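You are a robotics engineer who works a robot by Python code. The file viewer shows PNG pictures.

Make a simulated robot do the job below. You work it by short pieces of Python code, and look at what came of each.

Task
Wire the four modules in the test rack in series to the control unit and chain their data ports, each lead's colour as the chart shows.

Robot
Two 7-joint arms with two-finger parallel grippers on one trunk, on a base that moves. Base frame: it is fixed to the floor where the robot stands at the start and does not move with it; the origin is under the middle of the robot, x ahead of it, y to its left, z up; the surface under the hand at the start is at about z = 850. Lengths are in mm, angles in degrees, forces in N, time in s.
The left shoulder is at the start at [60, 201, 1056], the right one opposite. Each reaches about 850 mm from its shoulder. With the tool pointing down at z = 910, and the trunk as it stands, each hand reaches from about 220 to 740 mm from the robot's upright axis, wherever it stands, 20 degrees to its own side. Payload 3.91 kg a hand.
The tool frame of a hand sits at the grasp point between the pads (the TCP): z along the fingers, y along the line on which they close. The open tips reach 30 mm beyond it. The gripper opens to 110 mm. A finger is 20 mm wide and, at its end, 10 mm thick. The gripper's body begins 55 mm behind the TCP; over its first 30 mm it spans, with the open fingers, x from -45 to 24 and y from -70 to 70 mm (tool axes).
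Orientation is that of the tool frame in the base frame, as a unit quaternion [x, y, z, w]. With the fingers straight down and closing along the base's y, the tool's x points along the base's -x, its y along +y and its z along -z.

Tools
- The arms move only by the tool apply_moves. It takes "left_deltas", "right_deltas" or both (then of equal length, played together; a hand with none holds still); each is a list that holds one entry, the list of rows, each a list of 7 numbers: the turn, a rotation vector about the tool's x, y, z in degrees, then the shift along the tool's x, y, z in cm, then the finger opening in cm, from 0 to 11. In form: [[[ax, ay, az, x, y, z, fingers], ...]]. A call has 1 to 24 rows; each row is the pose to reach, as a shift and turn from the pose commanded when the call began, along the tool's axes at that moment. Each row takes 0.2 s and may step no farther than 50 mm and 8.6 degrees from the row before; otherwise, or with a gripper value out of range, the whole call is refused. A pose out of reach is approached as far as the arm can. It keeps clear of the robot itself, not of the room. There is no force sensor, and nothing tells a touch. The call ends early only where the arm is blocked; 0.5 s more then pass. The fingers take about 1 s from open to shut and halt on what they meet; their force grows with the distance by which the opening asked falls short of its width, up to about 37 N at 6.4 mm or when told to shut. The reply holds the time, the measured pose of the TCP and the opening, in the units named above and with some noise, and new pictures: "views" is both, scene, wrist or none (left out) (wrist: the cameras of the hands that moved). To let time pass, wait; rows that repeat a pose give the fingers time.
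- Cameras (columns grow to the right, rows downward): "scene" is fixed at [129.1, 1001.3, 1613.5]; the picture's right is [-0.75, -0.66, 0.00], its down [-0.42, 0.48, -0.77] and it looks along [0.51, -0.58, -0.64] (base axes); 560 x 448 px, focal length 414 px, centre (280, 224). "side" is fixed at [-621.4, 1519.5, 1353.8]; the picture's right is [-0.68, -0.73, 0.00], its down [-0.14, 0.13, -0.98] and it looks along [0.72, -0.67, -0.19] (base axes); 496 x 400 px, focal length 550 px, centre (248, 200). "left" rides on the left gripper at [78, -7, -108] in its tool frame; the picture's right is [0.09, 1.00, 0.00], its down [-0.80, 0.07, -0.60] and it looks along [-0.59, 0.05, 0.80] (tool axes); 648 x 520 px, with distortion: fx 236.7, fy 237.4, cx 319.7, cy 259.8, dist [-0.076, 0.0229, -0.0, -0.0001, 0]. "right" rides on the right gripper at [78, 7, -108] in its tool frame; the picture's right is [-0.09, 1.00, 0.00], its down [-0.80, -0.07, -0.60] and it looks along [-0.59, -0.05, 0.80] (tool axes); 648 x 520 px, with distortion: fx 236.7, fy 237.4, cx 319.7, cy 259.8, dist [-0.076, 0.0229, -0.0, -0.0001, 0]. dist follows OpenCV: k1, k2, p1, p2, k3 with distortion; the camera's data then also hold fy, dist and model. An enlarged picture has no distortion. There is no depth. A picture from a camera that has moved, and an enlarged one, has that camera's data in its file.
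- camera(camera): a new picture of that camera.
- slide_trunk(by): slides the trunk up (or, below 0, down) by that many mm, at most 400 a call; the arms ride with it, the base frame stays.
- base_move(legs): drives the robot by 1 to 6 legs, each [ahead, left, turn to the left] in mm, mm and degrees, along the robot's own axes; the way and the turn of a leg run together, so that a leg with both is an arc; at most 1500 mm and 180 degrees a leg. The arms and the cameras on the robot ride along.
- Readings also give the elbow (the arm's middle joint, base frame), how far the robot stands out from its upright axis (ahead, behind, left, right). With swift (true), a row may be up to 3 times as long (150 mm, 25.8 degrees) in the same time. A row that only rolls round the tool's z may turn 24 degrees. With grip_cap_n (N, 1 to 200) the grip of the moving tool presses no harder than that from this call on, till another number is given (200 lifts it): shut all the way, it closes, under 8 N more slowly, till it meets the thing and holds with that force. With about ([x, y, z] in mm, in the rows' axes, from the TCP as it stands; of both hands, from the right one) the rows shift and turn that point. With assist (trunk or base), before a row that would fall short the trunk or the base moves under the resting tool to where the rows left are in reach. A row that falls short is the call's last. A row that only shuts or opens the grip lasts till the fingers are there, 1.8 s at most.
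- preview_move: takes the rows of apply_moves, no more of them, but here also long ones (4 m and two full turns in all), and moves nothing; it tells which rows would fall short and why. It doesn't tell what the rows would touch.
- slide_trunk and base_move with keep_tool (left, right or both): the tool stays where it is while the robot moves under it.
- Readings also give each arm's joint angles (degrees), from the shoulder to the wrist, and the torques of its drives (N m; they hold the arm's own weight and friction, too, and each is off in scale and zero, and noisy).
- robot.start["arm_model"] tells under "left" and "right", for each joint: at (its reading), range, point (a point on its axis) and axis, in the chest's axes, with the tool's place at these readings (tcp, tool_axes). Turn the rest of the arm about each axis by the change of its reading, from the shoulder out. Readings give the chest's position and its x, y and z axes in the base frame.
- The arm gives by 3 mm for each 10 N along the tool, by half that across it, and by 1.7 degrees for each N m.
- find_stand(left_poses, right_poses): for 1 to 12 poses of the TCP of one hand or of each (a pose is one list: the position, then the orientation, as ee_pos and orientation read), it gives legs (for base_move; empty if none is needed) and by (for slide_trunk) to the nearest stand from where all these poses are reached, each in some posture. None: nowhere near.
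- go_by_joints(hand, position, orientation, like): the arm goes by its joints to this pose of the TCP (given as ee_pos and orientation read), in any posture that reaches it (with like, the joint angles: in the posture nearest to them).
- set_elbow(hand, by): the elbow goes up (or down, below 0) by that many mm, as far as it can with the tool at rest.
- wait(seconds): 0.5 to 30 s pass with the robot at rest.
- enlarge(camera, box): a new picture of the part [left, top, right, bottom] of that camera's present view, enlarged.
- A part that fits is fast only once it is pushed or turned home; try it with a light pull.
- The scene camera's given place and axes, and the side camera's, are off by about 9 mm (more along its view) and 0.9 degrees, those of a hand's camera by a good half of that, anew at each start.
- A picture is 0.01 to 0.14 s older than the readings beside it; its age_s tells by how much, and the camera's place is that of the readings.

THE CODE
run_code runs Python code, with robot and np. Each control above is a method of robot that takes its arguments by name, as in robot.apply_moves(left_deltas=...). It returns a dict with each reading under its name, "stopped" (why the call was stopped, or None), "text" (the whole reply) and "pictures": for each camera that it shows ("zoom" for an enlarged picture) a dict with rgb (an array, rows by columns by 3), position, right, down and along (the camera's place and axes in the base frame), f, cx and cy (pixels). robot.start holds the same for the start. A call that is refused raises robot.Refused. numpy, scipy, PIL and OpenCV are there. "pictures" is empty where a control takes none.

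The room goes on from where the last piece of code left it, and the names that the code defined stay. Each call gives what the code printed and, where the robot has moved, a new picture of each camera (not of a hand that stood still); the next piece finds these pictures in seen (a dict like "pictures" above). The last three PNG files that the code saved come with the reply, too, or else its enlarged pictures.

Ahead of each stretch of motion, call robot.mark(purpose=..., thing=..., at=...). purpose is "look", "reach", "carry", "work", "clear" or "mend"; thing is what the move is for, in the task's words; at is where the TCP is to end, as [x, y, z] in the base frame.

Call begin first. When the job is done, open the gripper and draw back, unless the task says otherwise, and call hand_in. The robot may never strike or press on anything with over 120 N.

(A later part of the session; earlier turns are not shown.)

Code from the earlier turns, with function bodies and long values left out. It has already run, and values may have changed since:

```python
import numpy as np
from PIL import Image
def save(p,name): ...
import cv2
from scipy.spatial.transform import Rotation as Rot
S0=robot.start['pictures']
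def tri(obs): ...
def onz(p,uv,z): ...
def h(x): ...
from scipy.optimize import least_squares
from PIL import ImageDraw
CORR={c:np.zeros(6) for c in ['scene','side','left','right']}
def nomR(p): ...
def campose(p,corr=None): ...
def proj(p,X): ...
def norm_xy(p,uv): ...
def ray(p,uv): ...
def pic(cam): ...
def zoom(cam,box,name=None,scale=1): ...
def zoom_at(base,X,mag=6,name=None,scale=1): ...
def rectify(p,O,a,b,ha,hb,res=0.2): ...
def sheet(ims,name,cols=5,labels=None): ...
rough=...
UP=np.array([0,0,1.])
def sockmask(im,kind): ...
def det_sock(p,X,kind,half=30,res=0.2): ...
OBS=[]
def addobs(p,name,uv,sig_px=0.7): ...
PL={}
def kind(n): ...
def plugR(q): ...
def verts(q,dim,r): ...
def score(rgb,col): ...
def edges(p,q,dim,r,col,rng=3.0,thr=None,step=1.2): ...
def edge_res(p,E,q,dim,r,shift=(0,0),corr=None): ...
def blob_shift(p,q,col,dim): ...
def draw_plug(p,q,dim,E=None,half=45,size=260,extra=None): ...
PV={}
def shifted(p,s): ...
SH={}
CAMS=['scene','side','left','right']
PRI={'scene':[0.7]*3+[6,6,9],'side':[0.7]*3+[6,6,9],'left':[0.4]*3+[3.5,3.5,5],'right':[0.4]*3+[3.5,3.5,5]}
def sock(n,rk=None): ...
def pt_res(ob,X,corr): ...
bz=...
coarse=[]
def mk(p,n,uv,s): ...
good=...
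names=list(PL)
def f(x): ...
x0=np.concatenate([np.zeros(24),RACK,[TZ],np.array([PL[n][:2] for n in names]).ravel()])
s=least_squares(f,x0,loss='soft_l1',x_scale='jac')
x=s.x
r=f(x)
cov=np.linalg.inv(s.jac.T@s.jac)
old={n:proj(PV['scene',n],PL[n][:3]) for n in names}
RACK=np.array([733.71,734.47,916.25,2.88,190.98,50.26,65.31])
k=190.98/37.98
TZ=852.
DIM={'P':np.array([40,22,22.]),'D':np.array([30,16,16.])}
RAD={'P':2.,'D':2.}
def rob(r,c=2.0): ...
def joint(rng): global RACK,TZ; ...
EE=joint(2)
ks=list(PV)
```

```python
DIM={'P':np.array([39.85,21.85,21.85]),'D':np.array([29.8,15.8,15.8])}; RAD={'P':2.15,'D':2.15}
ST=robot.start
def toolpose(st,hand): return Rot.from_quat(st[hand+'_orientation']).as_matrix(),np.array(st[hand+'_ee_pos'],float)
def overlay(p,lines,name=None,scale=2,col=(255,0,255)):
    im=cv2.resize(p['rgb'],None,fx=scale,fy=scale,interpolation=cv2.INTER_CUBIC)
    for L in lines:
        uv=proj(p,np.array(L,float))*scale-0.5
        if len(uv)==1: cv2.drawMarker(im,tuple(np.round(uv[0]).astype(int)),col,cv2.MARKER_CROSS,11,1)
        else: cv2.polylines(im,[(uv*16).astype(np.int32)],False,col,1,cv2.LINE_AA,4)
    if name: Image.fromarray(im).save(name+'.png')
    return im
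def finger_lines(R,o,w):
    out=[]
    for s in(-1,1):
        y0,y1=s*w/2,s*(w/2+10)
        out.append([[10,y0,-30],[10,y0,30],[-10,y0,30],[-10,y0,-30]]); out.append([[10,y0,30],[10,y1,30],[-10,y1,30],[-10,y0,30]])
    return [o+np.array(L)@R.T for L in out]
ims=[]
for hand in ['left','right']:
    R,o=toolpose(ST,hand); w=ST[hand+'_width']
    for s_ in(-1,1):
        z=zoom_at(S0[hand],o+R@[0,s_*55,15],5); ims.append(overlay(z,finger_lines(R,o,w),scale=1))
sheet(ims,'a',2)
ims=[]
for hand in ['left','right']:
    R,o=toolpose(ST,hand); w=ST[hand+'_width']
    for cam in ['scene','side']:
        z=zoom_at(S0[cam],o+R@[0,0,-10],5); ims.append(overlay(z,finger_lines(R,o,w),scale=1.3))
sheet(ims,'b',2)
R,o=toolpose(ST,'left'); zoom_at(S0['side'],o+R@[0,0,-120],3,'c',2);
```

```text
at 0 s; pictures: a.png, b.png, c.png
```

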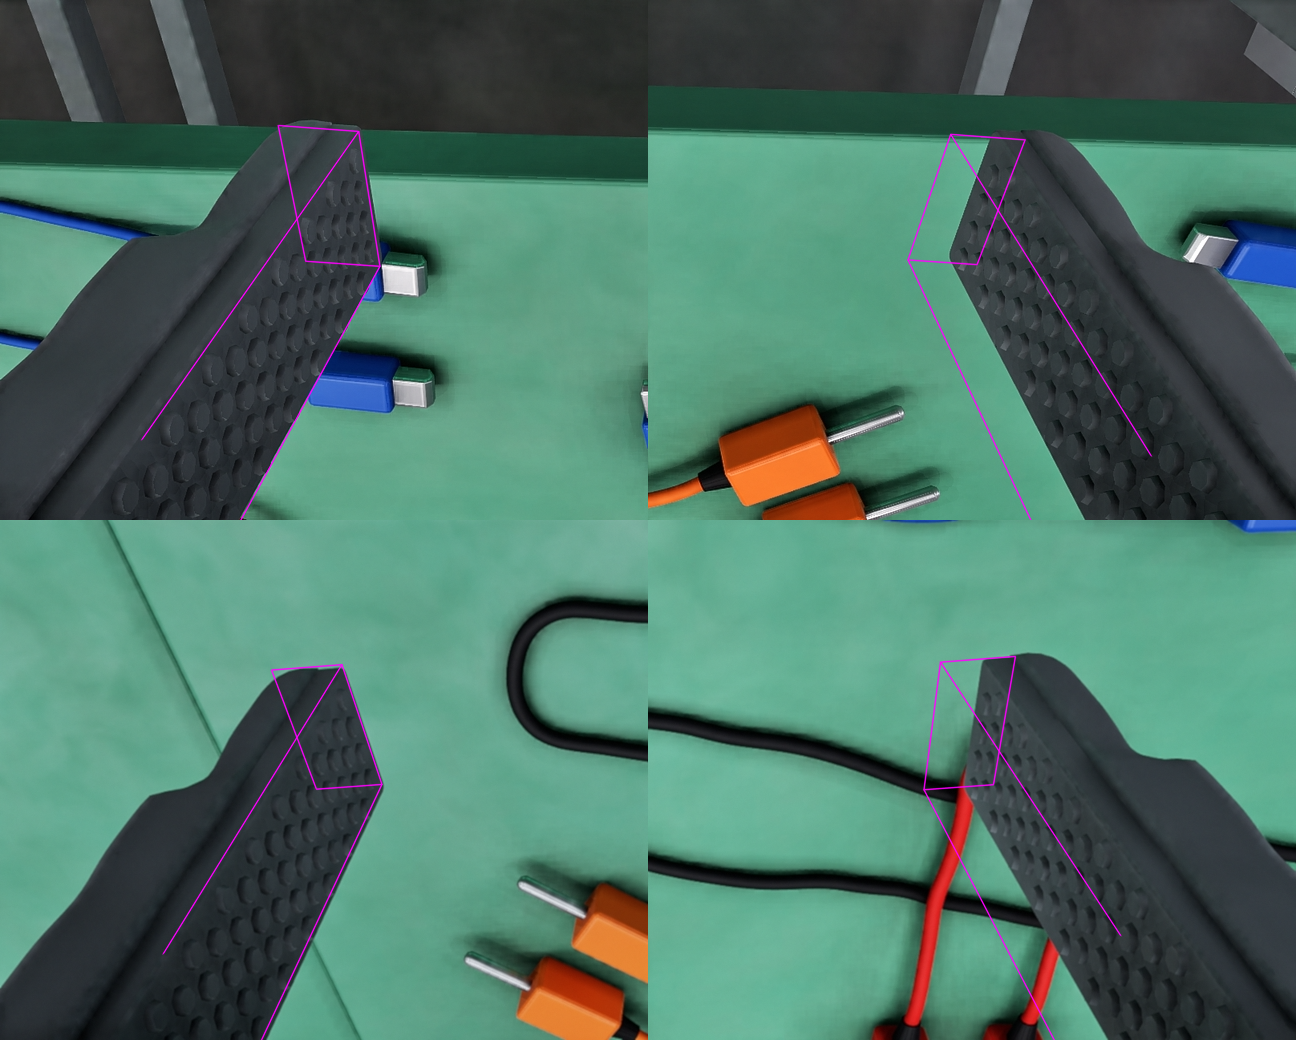

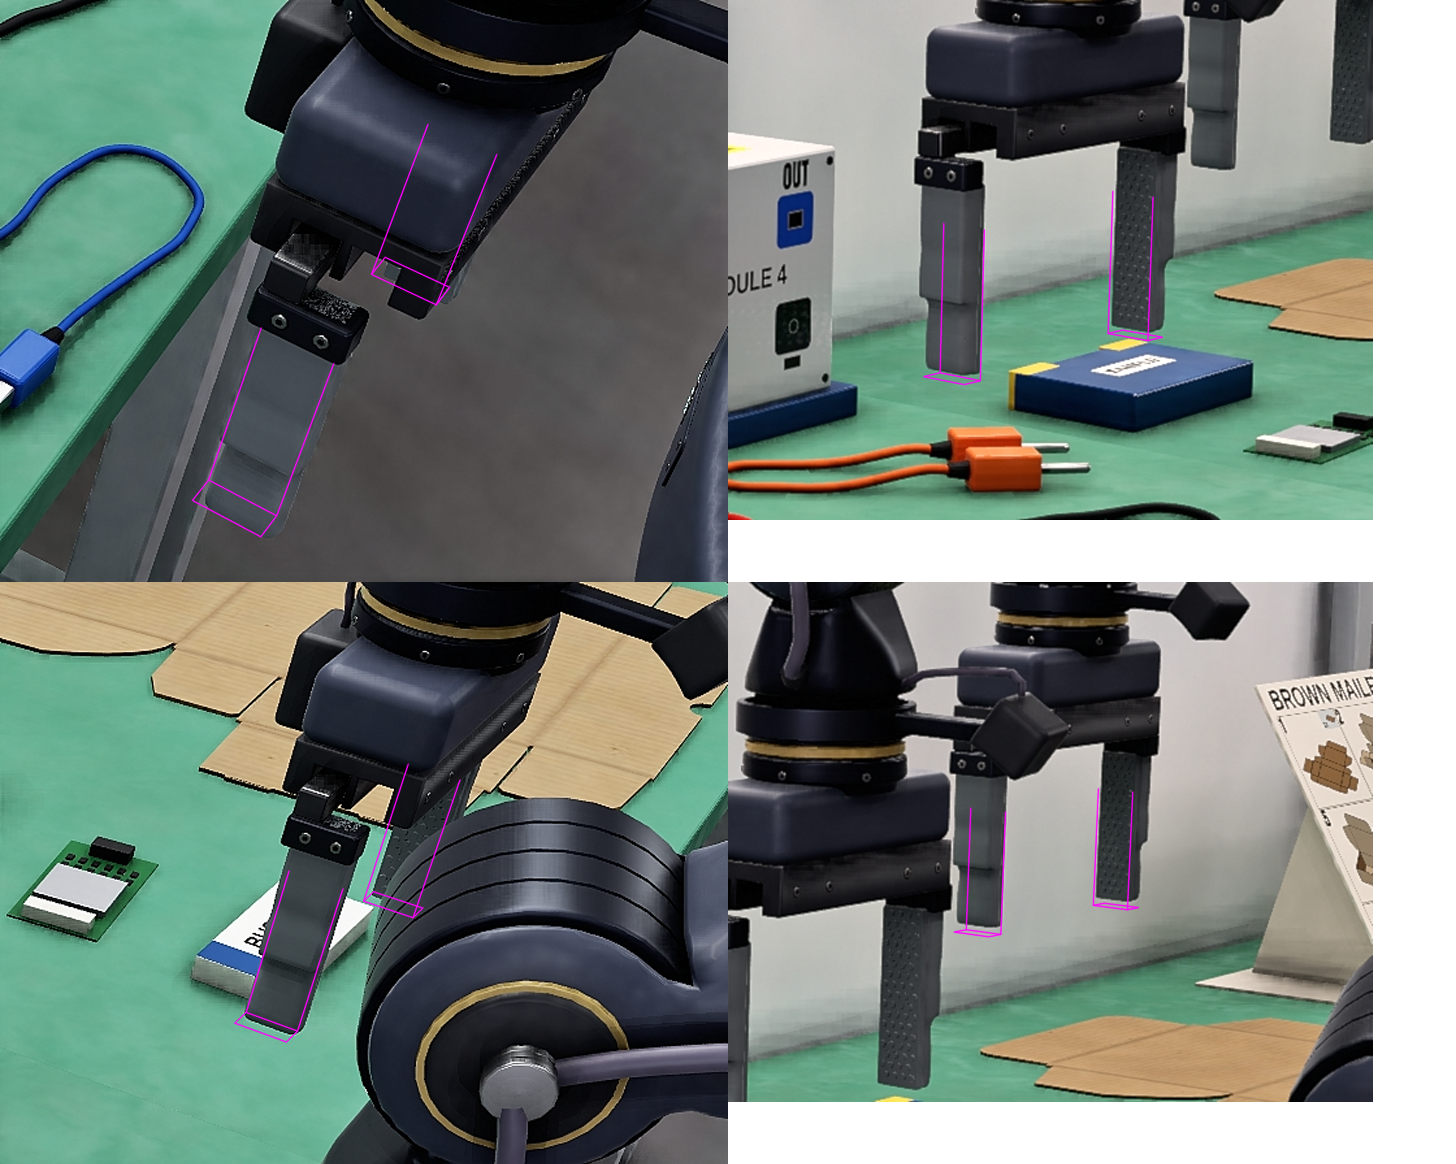

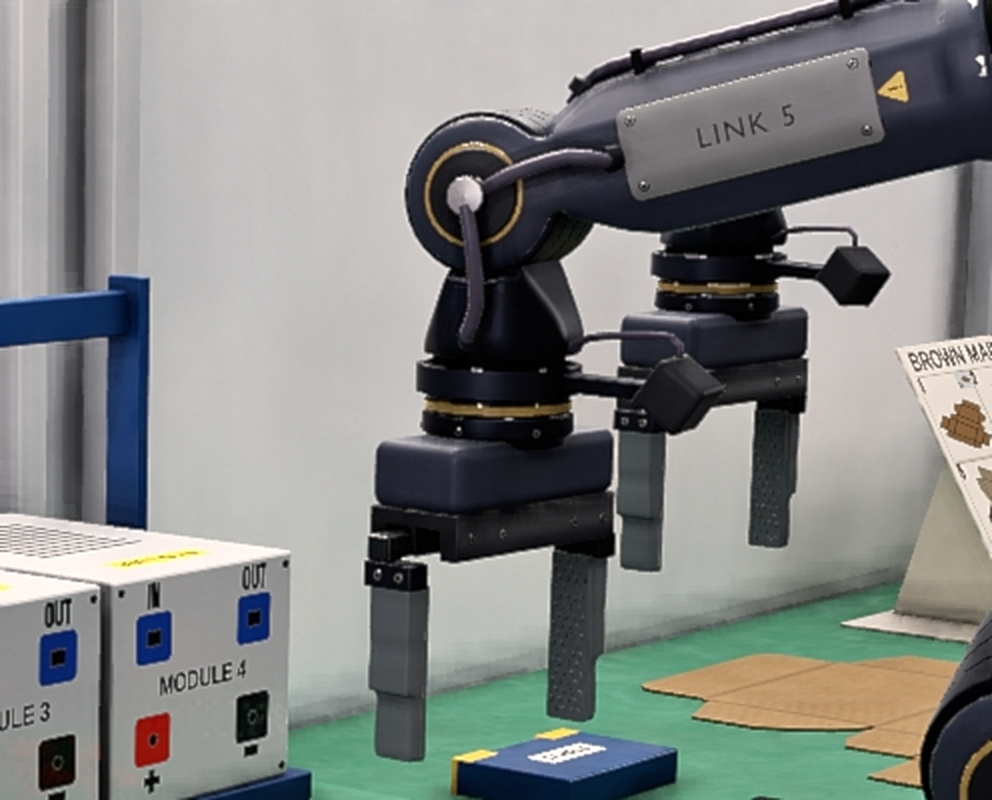

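```python
TOBS=[]  # tool points seen by cameras
def addt(z,st,hand,sx,sy,uv,sig,outer=False):
    R,o=toolpose(st,hand); TOBS.append(dict(p={k:v for k,v in z.items() if k!='rgb'},xy=norm_xy(z,uv),sig=sig/z['f'],R=R,o=o,w=st[hand+'_width'],sx=sx,sy=sy,outer=outer))
clicks={('left',-1):((380,266),(360,126)),('left',1):((302,261),(345,130)),('right',-1):((381,266),(343,147)),('right',1):((316,266),(335,138))}
for (hand,s_),(a,b) in clicks.items():
    R,o=toolpose(ST,hand); z=zoom_at(S0[hand],o+R@[0,s_*55,15],5)
    addt(z,ST,hand,-1,s_,a,2.5); addt(z,ST,hand,1,s_,b,3.5)
def tilepx(u,v,k): return ((u-728*(k%2))/1.3,(v-582*(k//2))/1.3)
R,o=toolpose(ST,'left'); zs=zoom_at(S0['side'],o+R@[0,0,-10],5); zc=zoom_at(S0['scene'],o+R@[0,0,-10],5)
addt(zs,ST,'left',1,1,tilepx(981,374,1),1.5); addt(zs,ST,'left',-1,-1,tilepx(1110,324,1),1.5); addt(zc,ST,'left',1,1,tilepx(289,515,0),3); addt(zc,ST,'left',-1,1,tilepx(201,502,0),3,True)
R,o=toolpose(ST,'right'); zs=zoom_at(S0['side'],o+R@[0,0,-10],5); zc=zoom_at(S0['scene'],o+R@[0,0,-10],5)
addt(zs,ST,'right',1,1,tilepx(1001,925,3),1.5); addt(zs,ST,'right',-1,-1,tilepx(1095,897,3),1.5); addt(zc,ST,'right',1,1,tilepx(306,1026,2),3); addt(zc,ST,'right',-1,1,tilepx(242,1017,2),3,True)
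FING=np.array([10.5,0,30.])
def tpoint(ob,fg): return ob['o']+ob['R']@np.array([ob['sx']*fg[0],ob['sy']*(ob['w']/2+fg[1]+(10 if ob['outer'] else 0)),fg[2]])
def joint():
    global RACK,TZ,FING
    def f(x):
        cs={c:x[6*i:6*i+6] for i,c in enumerate(CAMS)}; rk=x[24:31]; tz=x[31]; fg=x[32:35]; xy=x[35:].reshape(-1,3)
        r=[cs[c]/np.array(PRI[c]) for c in CAMS]+[[(rk[4]-190)/0.1],(fg-[10.5,0,30])/[1,0.7,0.5]]
        for ob in OBS: r.append(rob(pt_res(ob,sock(ob['name'],rk),cs[ob['p']['cam']])*2))
        for ob in TOBS: r.append(pt_res(ob,tpoint(ob,fg),cs[ob['p']['cam']]))
        for (cam,n),E in EE.items():
            v=xy[names.index(n)]; k=kind(n); q=np.array([v[0],v[1],tz+DIM[k][2]/2,v[2],0,0])
            r.append(rob(edge_res(PV[cam,n],E,q,DIM[k],RAD[k],corr=cs[cam])*190/rk[4]/(0.35 if n[0]!='K' else 0.8),1.0)*0.4)
        return np.concatenate(r)
    x0=np.concatenate([*[CORR[c] for c in CAMS],RACK,[TZ],FING,np.array([PL[n][[0,1,3]] for n in names]).ravel()])
    s=least_squares(f,x0,x_scale='jac',max_nfev=25); x=s.x
    for i,c in enumerate(CAMS): CORR[c]=x[6*i:6*i+6].copy()
    RACK=x[24:31].copy(); TZ=x[31]; FING=x[32:35].copy()
    for i,n in enumerate(names):
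        v=x[35+3*i:38+3*i]; PL[n]=np.array([v[0],v[1],TZ+DIM[kind(n)][2]/2,v[2],0,0])
    print(x[:24].reshape(4,6),x[24:35]); print(np.array([pt_res(ob,tpoint(ob,FING),CORR[ob['p']['cam']]) for ob in TOBS]).T)
    print(np.sqrt(np.diag(np.linalg.inv(s.jac.T@s.jac)))[:35])
joint()
for n in names: print(n,PL[n])
for n in rough: print(n,sock(n),end='; ')
# arm model
AM=robot.start['arm_model']
def fk(hand,q):
    m=AM[hand]; R=np.eye(3); t=np.zeros(3); pts=[]
    for i in range(7):
        a=np.array(m['axis'][i]); a/=np.linalg.norm(a); p=np.array(m['point'][i]); pts.append(R@p+t)
        Ri=Rot.from_rotvec(a*np.radians(q[i]-m['at'][i])).as_matrix(); t=t+R@(p-Ri@p); R=R@Ri
    return R@np.array(m['tool_axes']).T,R@np.array(m['tcp'])+t,pts
def ik(hand,R,p,q0,chest):
    rg=np.array(AM[hand]['range']); q0=np.clip(q0,rg[:,0]+1,rg[:,1]-1)
    def f(q):
        Rr,pp,_=fk(hand,q); return np.concatenate([(pp+chest-p),Rot.from_matrix(R.T@Rr).as_rotvec()*300,(q-q0)*0.02])
    s=least_squares(f,q0,bounds=(rg[:,0],rg[:,1])); return s.x,np.linalg.norm(s.fun[:6])
def toolR(yaw,t):
    a=np.radians(yaw); t=np.radians(t); d=np.array([np.cos(a),np.sin(a),0]); z=np.sin(t)*d-np.cos(t)*UP; y=np.cross(UP,d); return np.column_stack([np.cross(y,z),y,z])
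print()
chest=np.array([51,332,1057.])
for hand,ns,ss in [('left',['Rb','Ra','O3a','O2a','Ka','B1a','B4b','B2b','B3a'],['C-','1+','2+','2-']),('right',['O1a','O1b','O2b','Kb','B2a','B3a','B3b'],['2+','2-','3-','4-','4O'])]:
    q0=np.array(ST[hand+'_joint angles'])
    for n in ns:
        q1=q0.copy(); q1[6]=0
        best=None
        for j7 in(-120,0,120):
            q1[6]=j7; q,e=ik(hand,toolR(PL[n][3],20),PL[n][:3]+[0,0,22],q1,chest)
            if best is None or e<best[1]-0.01: best=(q,e)
        print(hand,n,best[0].round(),round(best[1],1))
    for n in ss:
        q,e=ik(hand,toolR(2.8,22),sock(n)+[-26,0,22],q0,chest); print(hand,n,q.round(),round(e,1))
```

```text
[[-0.52 -0.24  0.18  9.16 -5.58  8.94]
 [ 0.35  0.03  0.1  -2.78  0.76  9.7 ]
 [-0.18 -0.46  0.43 -1.51 -1.43 12.37]
 [-0.08  0.55  0.06 -0.06  0.01  2.56]] [734.43 727.04 913.85   2.73 190.04  50.01  65.03 849.15   9.86   0.82  29.86]
[[ 0.31 -0.31 -0.6   0.64  0.73 -0.34 -0.43 -0.08 -0.03  0.9  -0.78  0.22  0.05  0.48 -0.59 -0.19]
 [-0.4   0.19 -0.21  0.58  0.1  -0.84  0.81 -0.18 -1.35  0.    0.54  0.04  0.6   0.04  0.14  0.49]]
[0.03 0.05 0.04 0.92 0.72 0.8  0.02 0.06 0.02 1.65 0.76 1.14 0.07 0.09 0.08 0.38 0.44 0.66 0.05 0.05 0.04 0.23 0.39 0.64 0.65 0.6  0.63 0.06 0.09 0.03 0.06
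 0.61 0.15 0.2  0.49]
O1a [ 635.98  -94.23  860.08 -128.83    0.      0.  ]
O1b [ 598.94  -64.03  860.08 -129.1     0.      0.  ]
Ra [661.9  131.12 860.08  -4.76   0.     0.  ]
Rb [665.81 179.36 860.08  -5.98   0.     0.  ]
Ka [670.36 431.98 860.08  70.1    0.     0.  ]
Kb [625.23 448.32 860.08  70.8    0.     0.  ]
O2a [509.73 511.62 860.08 122.13   0.     0.  ]
O2b [469.05 486.14 860.08 121.98   0.     0.  ]
B2a [ 445.18  343.79  857.05 -168.86    0.      0.  ]
B2b [ 435.12  391.02  857.05 -167.76    0.      0.  ]
B3a [425.98 230.05 857.05  86.98   0.     0.  ]
B3b [378.08 232.75 857.05  86.96   0.     0.  ]
B1a [661.66 630.48 857.05  60.89   0.     0.  ]
B1b [619.67 653.97 857.05  60.97   0.     0.  ]
O3a [ 509.95  688.62  860.08 -102.79    0.      0.  ]
O3b [ 463.09  699.15  860.08 -102.66    0.      0.  ]
B4a [412.85 628.67 857.05 -94.7    0.     0.  ]
B4b [365.04 632.88 857.05 -94.97   0.     0.  ]
C- [732.05 777.   913.85]; C+ [736.8  677.09 913.85]; CD [736.8  677.09 978.88]; 1+ [741.09 587.17 913.85]; 1I [741.09 587.17 978.88]; 1- [745.84 487.27 913.85]; 1O [745.84 487.27 978.88]; 2+ [750.13 397.35 913.85]; 2I [750.13 397.35 978.88]; 2- [754.88 297.45 913.85]; 2O [754.88 297.45 978.88]; 3+ [759.17 207.52 913.85]; 3I [759.17 207.52 978.88]; 3- [763.92 107.62 913.85]; 3O [763.92 107.62 978.88]; 4+ [768.21  17.7  913.85]; 4I [768.21  17.7  978.88]; 4- [772.97 -82.2  913.85]; 4O [772.97 -82.2  978.88]; 
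left Rb [-44.  80. -26.  47.  -1.  50.  31.] 0.0
left Ra [-43.  86. -20.  33.  -8.  58.  38.] 0.0
left O3a [  27.   37.    1.   87.   -4.   60. -126.] 0.0
left O2a [-36.  54. -38.  94.  -6.  56. 135.] 0.0
left Ka [-27.  67. -22.  60. -22.  61.  98.] 0.0
left B1a [-11.  54. -24.  74. -25.  44.  73.] 0.0
left B4b [  28.   20.   -3.  123.   -0.   39. -126.] 0.0
left B2b [  -8.   47.   13.  101.  -20.   59. -131.] 0.0
left B3a [-46.  64.   3.  83. -31.  68. 157.] 0.0
left C- [ 21.  49.   0.  55. -14.  48. -16.] 0.0
left 1+ [ -1.  48.  -6.  69. -21.  41.  10.] 0.0
left 2+ [-21.  59.  -9.  61. -24.  46.  31.] 0.0
left 2- [-28.  69.  -9.  47. -24.  54.  37.] 0.0
right O1a [  0.  65. -41.  48.  -1.  74. 111.] 0.0
right O1b [-10.  62. -49.  64.   4.  66. 110.] 0.0
right O2b [-38.  62.  -4.  81.  10.  48. -91.] 0.0
right Kb [-35.  68. -16.  63.  16.  45. -54.] 0.0
right B2a [ -26.   56.    3.   89.  -14.   65. -150.] 0.0
right B3a [-19.  33. -16. 122.  20.  26. -99.] 0.0
right B3b [-20.  30. -14. 132.  21.  20. -99.] 0.0
right 2+ [-30.  72.  -8.  44. -23.  55.  33.] 0.0
right 2- [-22.  62.  -8.  57. -23.  47.  26.] 0.0
right 3- [ -2.  53.  -4.  62. -21.  44.   6.] 0.0
right 4- [ 18.  56.   1.  43. -13.  54. -19.] 0.0
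right 4O [ 15.  53.  -1.  38. -12.  63. -20.] 0.0
at 0 s; pictures: 122_zoom.png, 123_zoom.png, 124_zoom.png
```

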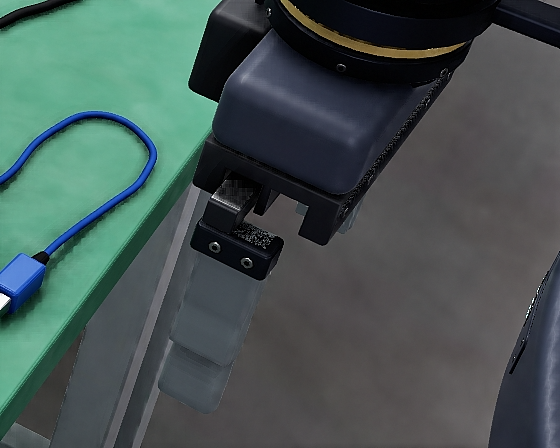

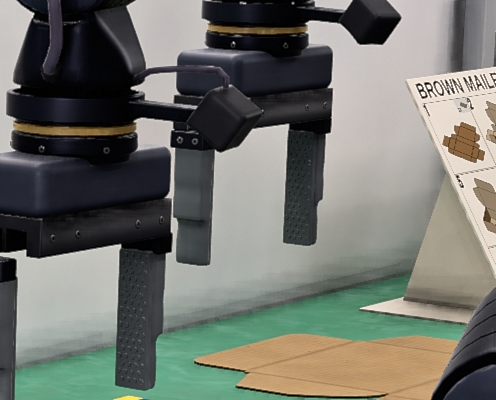

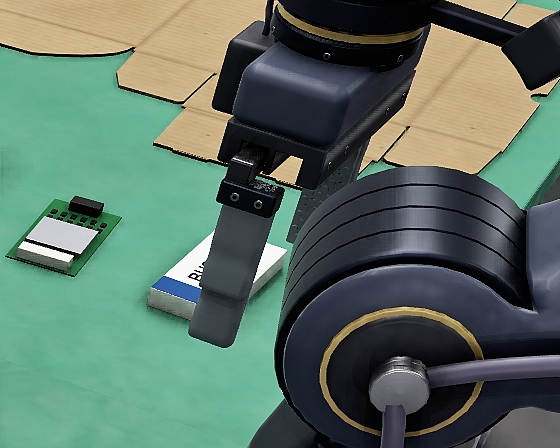

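```python
def topmap(name='map',cams=('scene',),x0=280,x1=800,y0=-280,y1=980,res=1.0,z=853,tiles=None):
    ys=np.arange(y1,y0,-res); xs=np.arange(x1,x0,-res)
    G=np.stack(np.broadcast_arrays(xs[:,None],ys[None,:],z),-1).astype(float)
    out=np.zeros(G.shape[:2]+(3,),np.uint8); base=S0['scene']
    for yc in np.linspace(y0+150,y1-150,5):
        for xc in (420,640):
            p=zoom_at(base,[xc,yc,z],2.6); uv=proj(p,G.reshape(-1,3)).reshape(G.shape[0],-1,2).astype(np.float32)-0.5
            m=(uv[...,0]>1)&(uv[...,0]<558)&(uv[...,1]>1)&(uv[...,1]<446)
            out[m]=cv2.remap(p['rgb'],uv[...,0],uv[...,1],cv2.INTER_LINEAR)[m]
    im=Image.fromarray(out); d=ImageDraw.Draw(im)
    for y in range(-200,1000,100):
        for x in range(300,801,100):
            u,v=(y1-y)/res,(x1-x)/res; d.line([u-3,v,u+3,v],fill='white'); d.line([u,v-3,u,v+3],fill='white')
        d.text(((y1-y)/res-8,im.height-12),str(y),fill='yellow')
    for x in range(300,801,100): d.text((2,(x1-x)/res),str(x),fill='yellow')
    im.save(name+'.png')
topmap()
print(robot.camera(camera='left').keys())
```

```text
dict_keys(['stopped', 'text', 'taken', 'pictures'])
at 0 s; pictures: map.png
```

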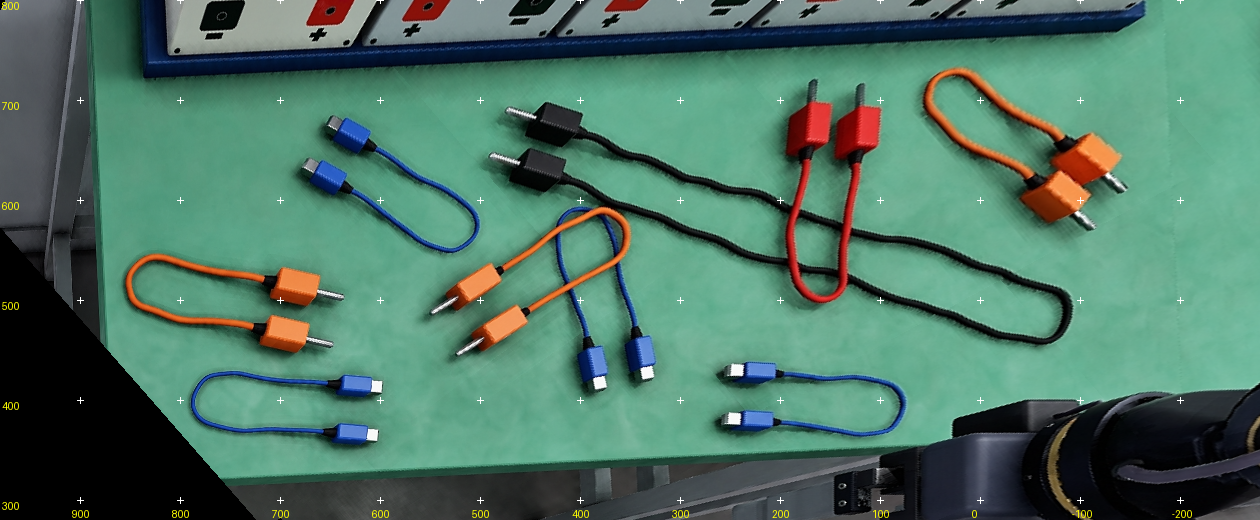

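```python
robot.mark(purpose='reach',thing='the leads in front of the test rack',at=[447,338,1104])
ST=robot.base_move(legs=[[70,330,0]]); print(ST['text'])
```

```text
t: 2.6
left_ee_pos: [312.0, 705.5, 1081.3]
left_orientation: [0.0, 1.0, 0.0, -0.001]
left_width: 109.9
left_joint angles: [15.6, -19.1, -6.5, 116.9, -21.4, 75.3, -17.6]
left_joint torques: [0.05, -2.3, 2.2, -5.9, 0.04, 0.04, 0.04]
left_elbow: [20.5, 613.6, 1364.4]
right_ee_pos: [445.5, 338.9, 1104.7]
right_orientation: [0.001, 1.0, -0.002, -0.001]
right_width: 110.2
right_joint angles: [-44.7, 25.3, -4.0, 91.1, -13.6, 77.5, 45.5]
right_joint torques: [-3.42, -9.71, 1.46, -6.6, 0.06, 0.07, 0.04]
right_elbow: [230.7, 122.0, 1377.9]
trunk travel left (down, up): [-500.0, 90.0]
robot x, y, heading: [71.0, 331.5, 0.4]
stands out: [430.0, 287.0, 445.0, 298.0]
chest position: [70.4, 332.9, 1055.9]
chest axes: [[1.0, 0.0, -0.0009], [0.0, 1.0, -0.001], [0.0009, 0.001, 1.0]]
at 3 s; pictures: scene, right, left, side
```

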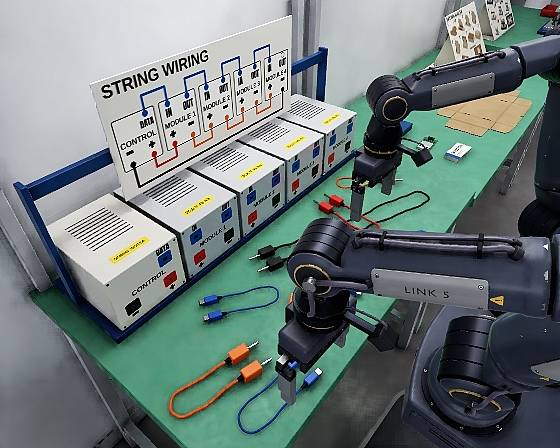

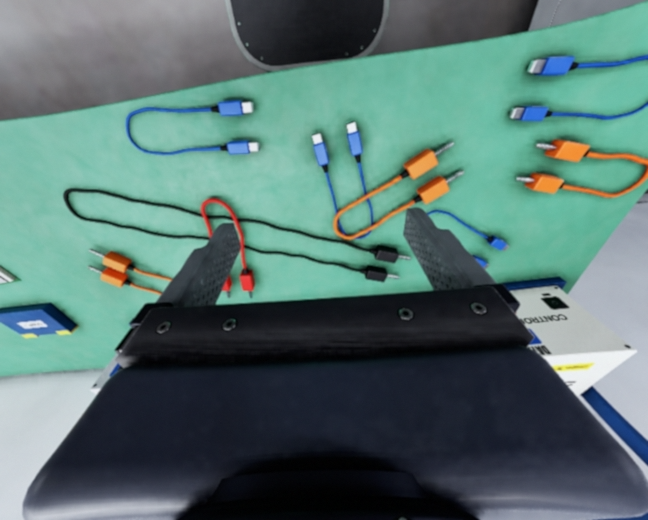

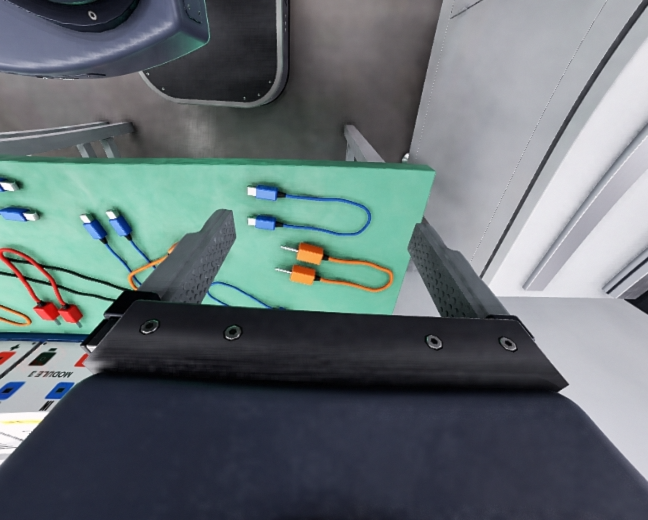

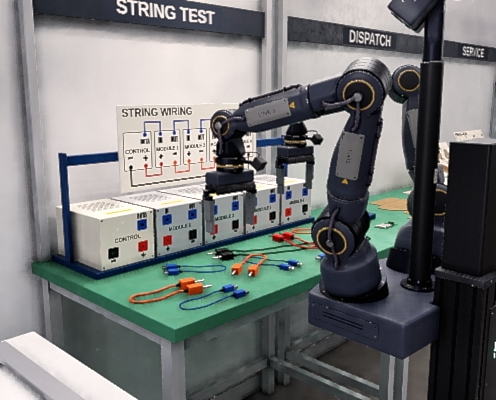

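```python
def solve(X,F,free=None,iters=6,verbose=False):
    keys=[k for k in X if free is None or k in free]; off={}; n=0
    for k in keys: off[k]=n; n+=len(X[k])
    for it in range(iters):
        H=np.eye(n)*1e-9; g=np.zeros(n); cost=0
        for ks,fn,c in F:
            if not any(k in off for k in ks): continue
            vals=[X[k] for k in ks]; r=np.atleast_1d(fn(*vals))
            if len(r)==0: continue
            idx=[];J=[]
            for a,k in enumerate(ks):
                if k not in off: continue
                for j in range(len(X[k])):
                    v=list(vals); v[a]=vals[a].copy(); v[a][j]+=1e-3; J.append((fn(*v)-r)/1e-3); idx.append(off[k]+j)
            J=np.array(J).T; w=np.ones(len(r)) if c is None else 1/(1+(r/c)**2)
            H[np.ix_(idx,idx)]+=J.T@(J*w[:,None]); g[idx]+=J.T@(w*r); cost+=(w*r*r).sum()
        d=-np.linalg.solve(H,g)
        for k in keys: X[k]=X[k]+d[off[k]:off[k]+len(X[k])]
        if verbose: print(it,round(cost,1),np.abs(d).max().round(3))
        if np.abs(d).max()<0.01: break
    sd=np.sqrt(np.diag(np.linalg.inv(H))); return {k:sd[off[k]:off[k]+len(X[k])] for k in keys}
def rv(v): return cv2.Rodrigues(np.radians(np.asarray(v,float)))[0]
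def campose(p,corr=None,fix=None):
    c=CORR[p['cam']] if corr is None else corr
    if 'R0' not in p: p['R0']=nomR(p)
    R=p['R0']; R2=R@rv(c[:3]); pos=np.array(p['position'],float)+R@c[3:]
    if fix is None and p.get('shot') in SHOT: fix=SHOT[p['shot']]
    if fix is not None: R2=rv(fix[:3])@R2; pos=pos+fix[3:]
    return R2,pos
SHOT={}
def strip(p): return {k:v for k,v in p.items() if k!='rgb' and not k.startswith('sc')}
def eres(p,E,q,k,corr=None,fix=None):
    R,o=campose(p,corr,fix); V=verts(q,DIM[k],RAD[k]); a=V[E[:,0].astype(int)]; b=V[E[:,1].astype(int)]
    d=np.column_stack([(E[:,2]-p['cx'])/p['f'],(E[:,3]-p['cy'])/p['f'],np.ones(len(E))])@R.T
    n=np.cross(d,b-a); n/=np.linalg.norm(n,axis=1)[:,None]; n*=np.sign(np.einsum('ij,ij->i',n,a-q[:3]))[:,None]
    return np.einsum('ij,ij->i',n,o-a)-RAD[k]
def pres(ob,Xw,corr=None,fix=None):
    R,o=campose(ob['p'],corr,fix); Y=(Xw-o)@R; return (Y[:2]/Y[2]-ob['xy'])/ob['sig']
EOBS=[]
for (cam,n),E in EE.items():
    p=strip(PV[cam,n])
    if cam in('left','right'): p['shot']=cam+'0'
    if len(E): EOBS.append(dict(p=p,name=n,E=E))
for ob in OBS:
    if ob['p']['cam']=='right': ob['p']=dict(ob['p'],shot='right0')
SHOT['left0']=np.zeros(6); SHOT['right0']=np.zeros(6)
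PL0={n:PL[n].copy() for n in PL}
def BA(iters=6):
    global RACK,TZ,FING
    X={('c',c):CORR[c].copy() for c in CAMS}; X['rack']=RACK.copy(); X['tz']=np.array([TZ]); X['fg']=FING.copy(); F=[]
    for c in CAMS: F.append(([('c',c)],lambda v,c=c:v/np.array(PRI[c]),None))
    F.append((['rack'],lambda v:np.array([(v[4]-190)/0.05]),None)); F.append((['fg'],lambda v:(v-[10,0.5,30])/[1,0.7,0.5],None))
    for s_ in SHOT: X['s',s_]=SHOT[s_].copy(); F.append(([('s',s_)],lambda v:v/np.array([.12,.12,.12,.8,.8,.8]),None))
    for n in PL0: X['p',n]=PL0[n][[0,1,3]].copy()
    for ob in OBS:
        sh=ob['p'].get('shot'); ks=[('c',ob['p']['cam']),'rack']+([('s',sh)] if sh else [])
        F.append((ks,lambda c,rk,fx=None,ob=ob:pres(ob,sock(ob['name'],rk),c,fx)*1.5,2.5))
    for ob in TOBS: F.append(([('c',ob['p']['cam']),'fg'],lambda c,fg,ob=ob:pres(ob,tpoint(ob,fg),c),None))
    for ob in EOBS:
        sh=ob['p'].get('shot'); n=ob['name']; k=kind(n); ks=[('c',ob['p']['cam']),'tz',('p',n)]+([('s',sh)] if sh else []); sg=0.9 if n[0]!='K' else 2
        F.append((ks,lambda c,tz,v,fx=None,ob=ob,k=k,sg=sg:eres(ob['p'],ob['E'],np.array([v[0],v[1],tz[0]+DIM[k][2]/2+0.07,v[2],0,0]),k,c,fx)/sg,0.4))
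    sd=solve(X,F,iters=iters)
    for c in CAMS: CORR[c]=X['c',c]; print(c,CORR[c],sd['c',c])
    for s_ in SHOT: SHOT[s_]=X['s',s_]; print(s_,SHOT[s_])
    RACK=X['rack']; TZ=X['tz'][0]; FING=X['fg']; print(RACK,TZ,sd['tz'],FING)
    for n in PL0:
        v=X['p',n]; PL0[n]=np.array([v[0],v[1],TZ+DIM[kind(n)][2]/2+0.07,v[2],0,0])
        if n not in MOVED: PL[n]=PL0[n].copy()
MOVED=set(); NSHOT=[0]
def shot(cam):
    p=pic(cam)
    if cam in('left','right'): NSHOT[0]+=1; p['shot']=cam+str(NSHOT[0]); SHOT_NEW[p['shot']]=1
    return p
SHOT_NEW={}
def zat(base,X,mag=6):
    z=zoom_at(base,X,mag)
    if 'shot' in base:
        z['shot']=base['shot']
        if np.abs(np.array(z['position'])-base['position']).max()>0.06: print('zoom pose differs',z['position'],base['position'])
        for k in('position','right','down','along'): z[k]=base[k]
    return z
def add_static(base,plugs=(),socks=(),show=None):
    SHOT.setdefault(base['shot'],np.zeros(6)); zs={}
    for n in plugs:
        R,o=campose(base); dist=(PL0[n][:3]-o)@R[:,2]; zs[n]=zat(base,PL0[n][:3],float(np.clip(dist/60,2,5)))
    sob=[];ims=[];labs=[]
    for n in socks:
        R,o=campose(base); dist=(sock(n)-o)@R[:,2]; z=zat(base,sock(n),float(np.clip(dist/60,2,5)))
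        uv,out,sz=det_sock(z,sock(n),n[1] if n[1] in '+-' else 'D',half=26); ims.append(out); labs.append(f'{n} {sz}')
        if uv is not None and abs(sz[0]-34)<1.5 and abs(sz[1]-32)<2: sob.append(dict(p=strip(z),name=n,xy=norm_xy(z,uv),sig=1.0/z['f']))
    for rng in(4,2):
        Es={n:edges(z,PL0[n],DIM[kind(n)],RAD[kind(n)],n[0],rng=rng) for n,z in zs.items()}
        X={'s':SHOT[base['shot']].copy()}; F=[(['s'],lambda v:v/np.array([.3,.3,.3,2,2,2]),None)]
        for n,E in Es.items():
            if len(E): F.append((['s'],lambda fx,n=n,E=E:eres(zs[n],E,PL0[n],kind(n),None,fx)/0.9,1.0))
        for ob in sob: F.append((['s'],lambda fx,ob=ob:pres(ob,sock(ob['name']),None,fx),3))
        solve(X,F); SHOT[base['shot']]=X['s']
    for n,E in Es.items():
        if len(E)>15: EOBS.append(dict(p=strip(zs[n]),name=n,E=E))
    OBS.extend(sob); print(base['shot'],SHOT[base['shot']])
    if show: sheet([draw_plug(zs[n],PL0[n],DIM[kind(n)],Es[n],half=36,size=260) for n in zs]+ims,show,6,list(zs)+labs)
U=np.array([-np.sin(np.radians(RACK[3])),np.cos(np.radians(RACK[3])),0]); N=np.array([U[1],-U[0],0])
bl=shot('left'); br=shot('right')
add_static(bl,['B4a','B4b','O3a','O3b','B2a','B2b','B3a','Ra','Rb'],['2-','2O','2+'],'a')
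add_static(br,['B4a','B4b','O3a','O3b','B2a','B2b','B3a','B3b','O2a','O2b','O1a','O1b','Rb','Ka','Kb','B1b'],['C-'],'b')
BA()
```

```text
code7:27: RuntimeWarning: Mean of empty slice.
  w=mm[int(cy)-30:int(cy)+30].sum(1).mean()*res; hh=mm[:,int(cx)-30:int(cx)+30].sum(0).mean()*res
numpy/_core/_methods.py:144: RuntimeWarning: invalid value encountered in scalar divide
  ret = ret.dtype.type(ret / rcount)
left1 [-0.15 -0.02 -0.17 -1.95  2.45  0.88]
right2 [-0.02 -0.16  0.01 -1.32  0.2  -0.18]
scene [-0.52 -0.2   0.23  8.8  -6.01 10.08] [0.03 0.05 0.04 0.89 0.72 0.72]
side [ 0.35  0.09  0.11 -4.01  0.66 10.97] [0.02 0.06 0.02 1.72 0.74 0.95]
left [-0.21 -0.71  0.48 -0.71 -1.49 11.94] [0.1  0.1  0.09 0.35 0.44 0.72]
right [-0.15  0.51  0.11  0.   -0.19  2.56] [0.09 0.09 0.09 0.32 0.43 0.73]
left0 [ 0.02 -0.   -0.01  0.1   0.28 -0.26]
right0 [-0.01  0.05 -0.01  0.16 -0.42 -0.04]
left1 [ 0.03  0.01 -0.02 -0.79  0.92  0.29]
right2 [-0.02 -0.05  0.02 -0.4  -0.44 -0.18]
[735.27 725.89 913.71   2.67 190.    49.99  65.01] 848.9451026871144 [0.63] [ 9.87  0.9  29.87]
at 3 s; pictures: a.png, b.png
```

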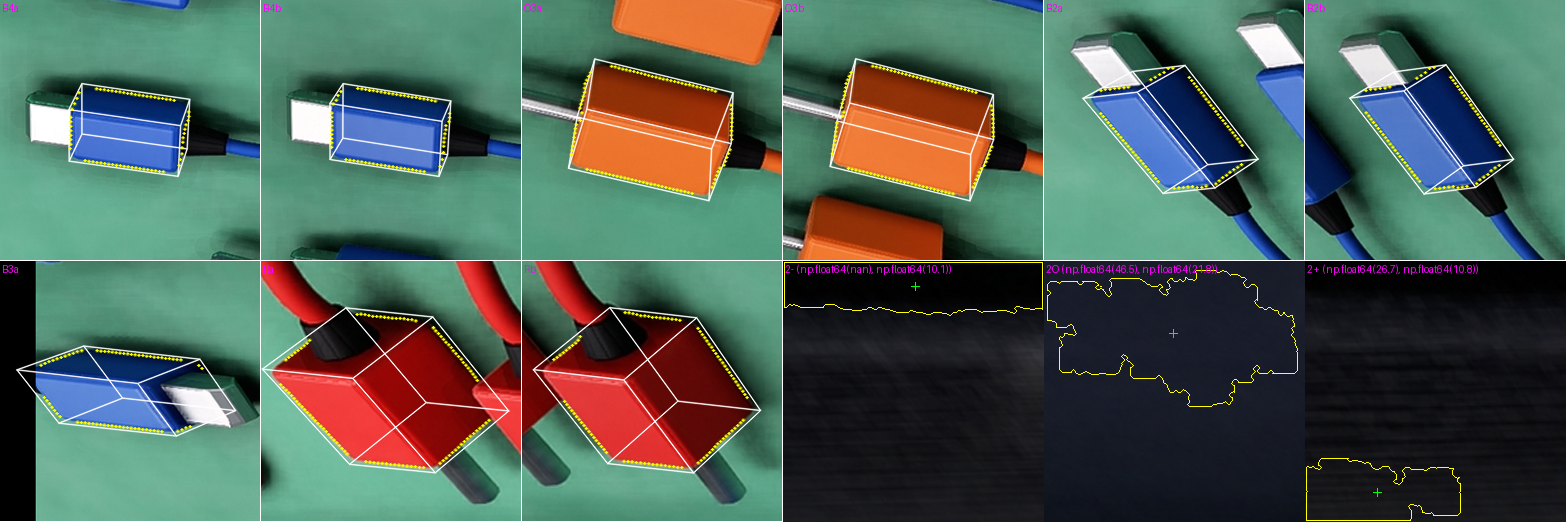

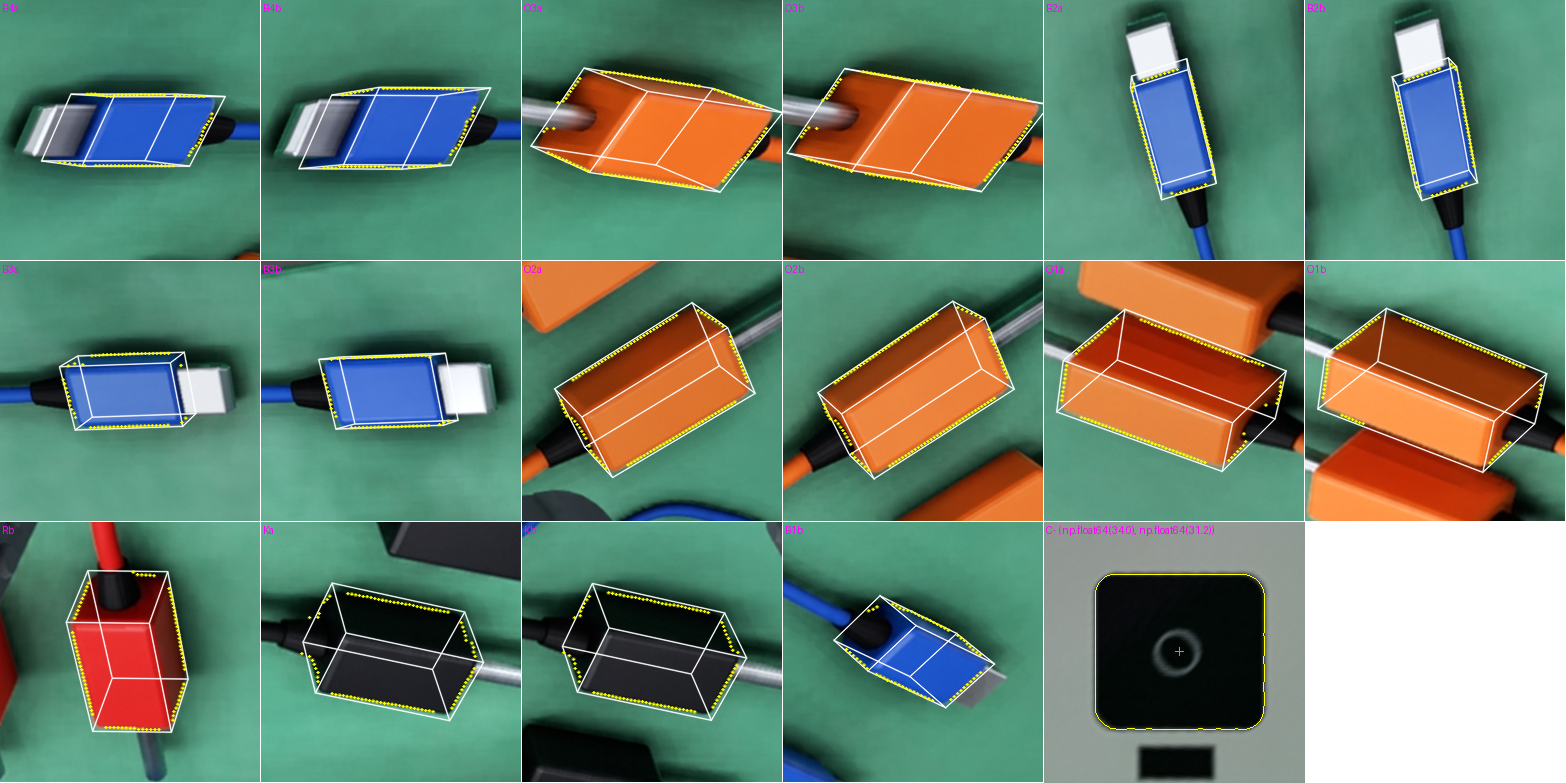

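```python
from scipy.special import comb
from scipy.spatial.transform import Slerp
def logR(R): return np.degrees(Rot.from_matrix(R).as_rotvec())
def Rz(a): return rv([0,0,a])
def yaw_of(R): return np.degrees(np.arctan2(-R[0,1],R[1,1]))
CMD={}
for hd,b in(('left',bl),('right',br)):
    R,o=toolpose(ST,hd); fx=SHOT[b['shot']]; CMD[hd]=dict(R=rv(fx[:3])@R,p=o+fx[3:],w=110.,yaw=yaw_of(R))
def sstep(s,a,b):
    t=np.clip((s-a)/(b-a),0,1); return t*t*(3-2*t)*0.5+t*0.5
def bez(Pts,s):
    n=len(Pts)-1; return sum(comb(n,i)*((1-s)**(n-i)*s**i)[:,None]*np.array(Pts[i],float) for i in range(n+1))
def spline(Pts,s):
    from scipy.interpolate import BSpline
    Pts=np.array(Pts,float); n=len(Pts); k=min(3,n-1); t=np.r_[[0]*k,np.linspace(0,1,n-k+1),[1]*k]; return BSpline(t,Pts,k)(s)
def plan(hand,ctrl,R1=None,yaw1=None,w1=None,rw=(0,1),ww=(0,0.7),v=42,om=8.0,start=None,n=None,ease=(1,1)):
    c=start or CMD[hand]; s=np.linspace(0,1,401); Pp=spline([c['p']]+list(ctrl),s)
    al=np.r_[0,np.cumsum(np.linalg.norm(np.diff(Pp,axis=0),axis=1))]; al=al/al[-1] if al[-1]>1e-6 else s
    R1=c['R'] if R1 is None else R1
    y1=yaw_of(R1); ref=c['yaw'] if yaw1 is None else yaw1; y1=y1+360*round((ref-y1)/360)
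    A0=Rz(-c['yaw'])@c['R']; dA=logR(A0.T@Rz(-y1)@R1); u=sstep(al,*rw); ys=c['yaw']+(y1-c['yaw'])*u
    Rs=[Rz(ys[i])@A0@rv(dA*u[i]) for i in range(len(s))]
    w1=c['w'] if w1 is None else w1; ws=c['w']+(w1-c['w'])*sstep(al,*ww)
    dp=np.linalg.norm(np.diff(Pp,axis=0),axis=1); dr=np.array([np.linalg.norm(logR(Rs[i].T@Rs[i+1])) for i in range(400)])
    cost=np.r_[0,np.cumsum(np.maximum(np.maximum(dp/v,dr/om),1e-9))]; T=cost[-1]
    m=max(1,int(np.ceil(T)))
    while True:
        st=np.ones(n or m)
        if len(st)>=4:
            if ease[0]: st[0]=0.45; st[1]=0.85
            if ease[1]: st[-1]=0.3; st[-2]=0.7
        elif len(st)>1 and ease[1]: st[-1]=0.5
        if n or st.sum()>=T: break
        m+=1
    ts=np.cumsum(st)/st.sum()*T; out=[]
    for t in ts:
        x=np.interp(t,cost,np.arange(401)); i=min(int(x),399); f_=x-i
        out.append(dict(p=Pp[i]*(1-f_)+Pp[i+1]*f_,R=Rs[i]@rv(logR(Rs[i].T@Rs[i+1])*f_),w=ws[i]*(1-f_)+ws[i+1]*f_,yaw=ys[i]*(1-f_)+ys[i+1]*f_))
    return out
def rows_of(hand,poses):
    c=CMD[hand]; return [[*map(float,np.round(logR(c['R'].T@q['R']),3)),*map(float,np.round(c['R'].T@(q['p']-c['p'])/10,4)),float(round(np.clip(q['w']/10,0,11),3))] for q in poses]
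def pad(paths):
    m=max(len(p) for p in paths.values()); return {h_:p+[p[-1]]*(m-len(p)) for h_,p in paths.items()}
def prev(**paths):
    paths=pad(paths); r=robot.preview_move(**{h_+'_deltas':[rows_of(h_,p[:24] if len(p)<=24 else p[1::2][:23]+[p[-1]])] for h_,p in paths.items()}); print({h_:len(p) for h_,p in paths.items()},r['text']); return r
def run(left=None,right=None,blend=0.25,**kw):
    global ST
    paths=pad({h_:p for h_,p in(('left',left),('right',right)) if p}); m=len(next(iter(paths.values())))
    assert m<=24,m
    ST=robot.apply_moves(**{h_+'_deltas':[rows_of(h_,p)] for h_,p in paths.items()},**kw)
    if ST['stopped']: print('STOPPED',ST['text'])
    for h_,p in paths.items():
        q=dict(p[-1]); R,o=toolpose(ST,h_); e=o-q['p']; er=logR(R@q['R'].T)
        print(f"t={ST['t']} {h_} rows={m} pos={o} err={e} rot err={er} w={ST[h_+'_width']} q={np.round(ST[h_+'_joint angles'])} chest z={ST['chest position'][2]}")
        b=1.0 if ST['stopped'] else blend
        if ST['stopped']: q['yaw']=yaw_of(R)+360*round(((q['yaw']+CMD[h_]['yaw'])/2-yaw_of(R))/360)
        q['p']=q['p']+b*e; q['R']=rv(er*b)@q['R']; CMD[h_]=q
    return ST
TILT={'P':22.,'D':16.}; FRONT={'P':30.,'D':26.}; CLEAR={'P':3.5,'D':2.0}; OPEN={'P':38.,'D':32.}
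def grasp_pose(n,q=None,up=0):
    k=kind(n); q=PL[n] if q is None else q; t=np.radians(TILT[k]); Rp=plugR(np.array([0,0,0,q[3],q[4],0]))
    hgt=CLEAR[k]+10*np.sin(t)+30*np.cos(t)-DIM[k][2]/2
    return Rp@toolR(0,TILT[k]),q[:3]+Rp@np.array([DIM[k][0]/2-FRONT[k],0,hgt])+np.array([0,0,up])
Rg,pg=grasp_pose('O2b',up=40)
path=plan('right',[pg+[-10,-60,150],pg+[0,0,50],pg],Rg,122,OPEN['P'],rw=(0,0.95))
r=prev(right=path)
```

```text
{'right': 18} every row is in reach
at 3 s; pictures: scene, side
```

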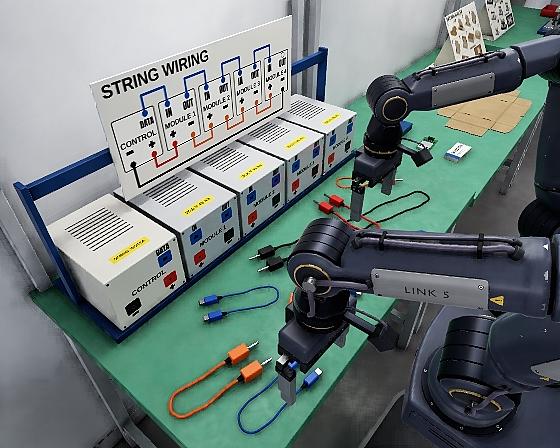

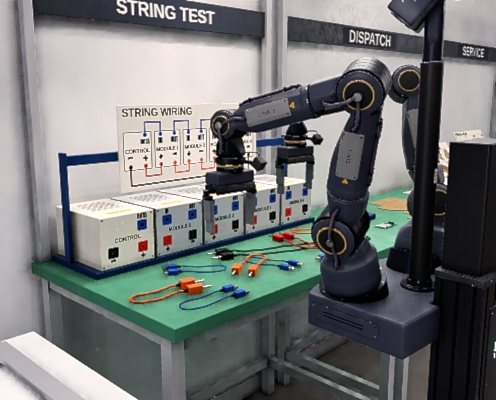

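```python
robot.mark(purpose='reach',thing='orange lead, first plug',at=list(map(float,grasp_pose('O2b')[1])))
run(right=path);
```

```text
t=7.2 right rows=18 pos=[474.4 477.9 925.8] err=[-0.57  1.08  1.72] rot err=[0.22 0.01 0.12] w=39.0 q=[-18.  58.  29.  85. -24.  53. -67.] chest z=1055.9
at 7 s; pictures: scene, right, side
```

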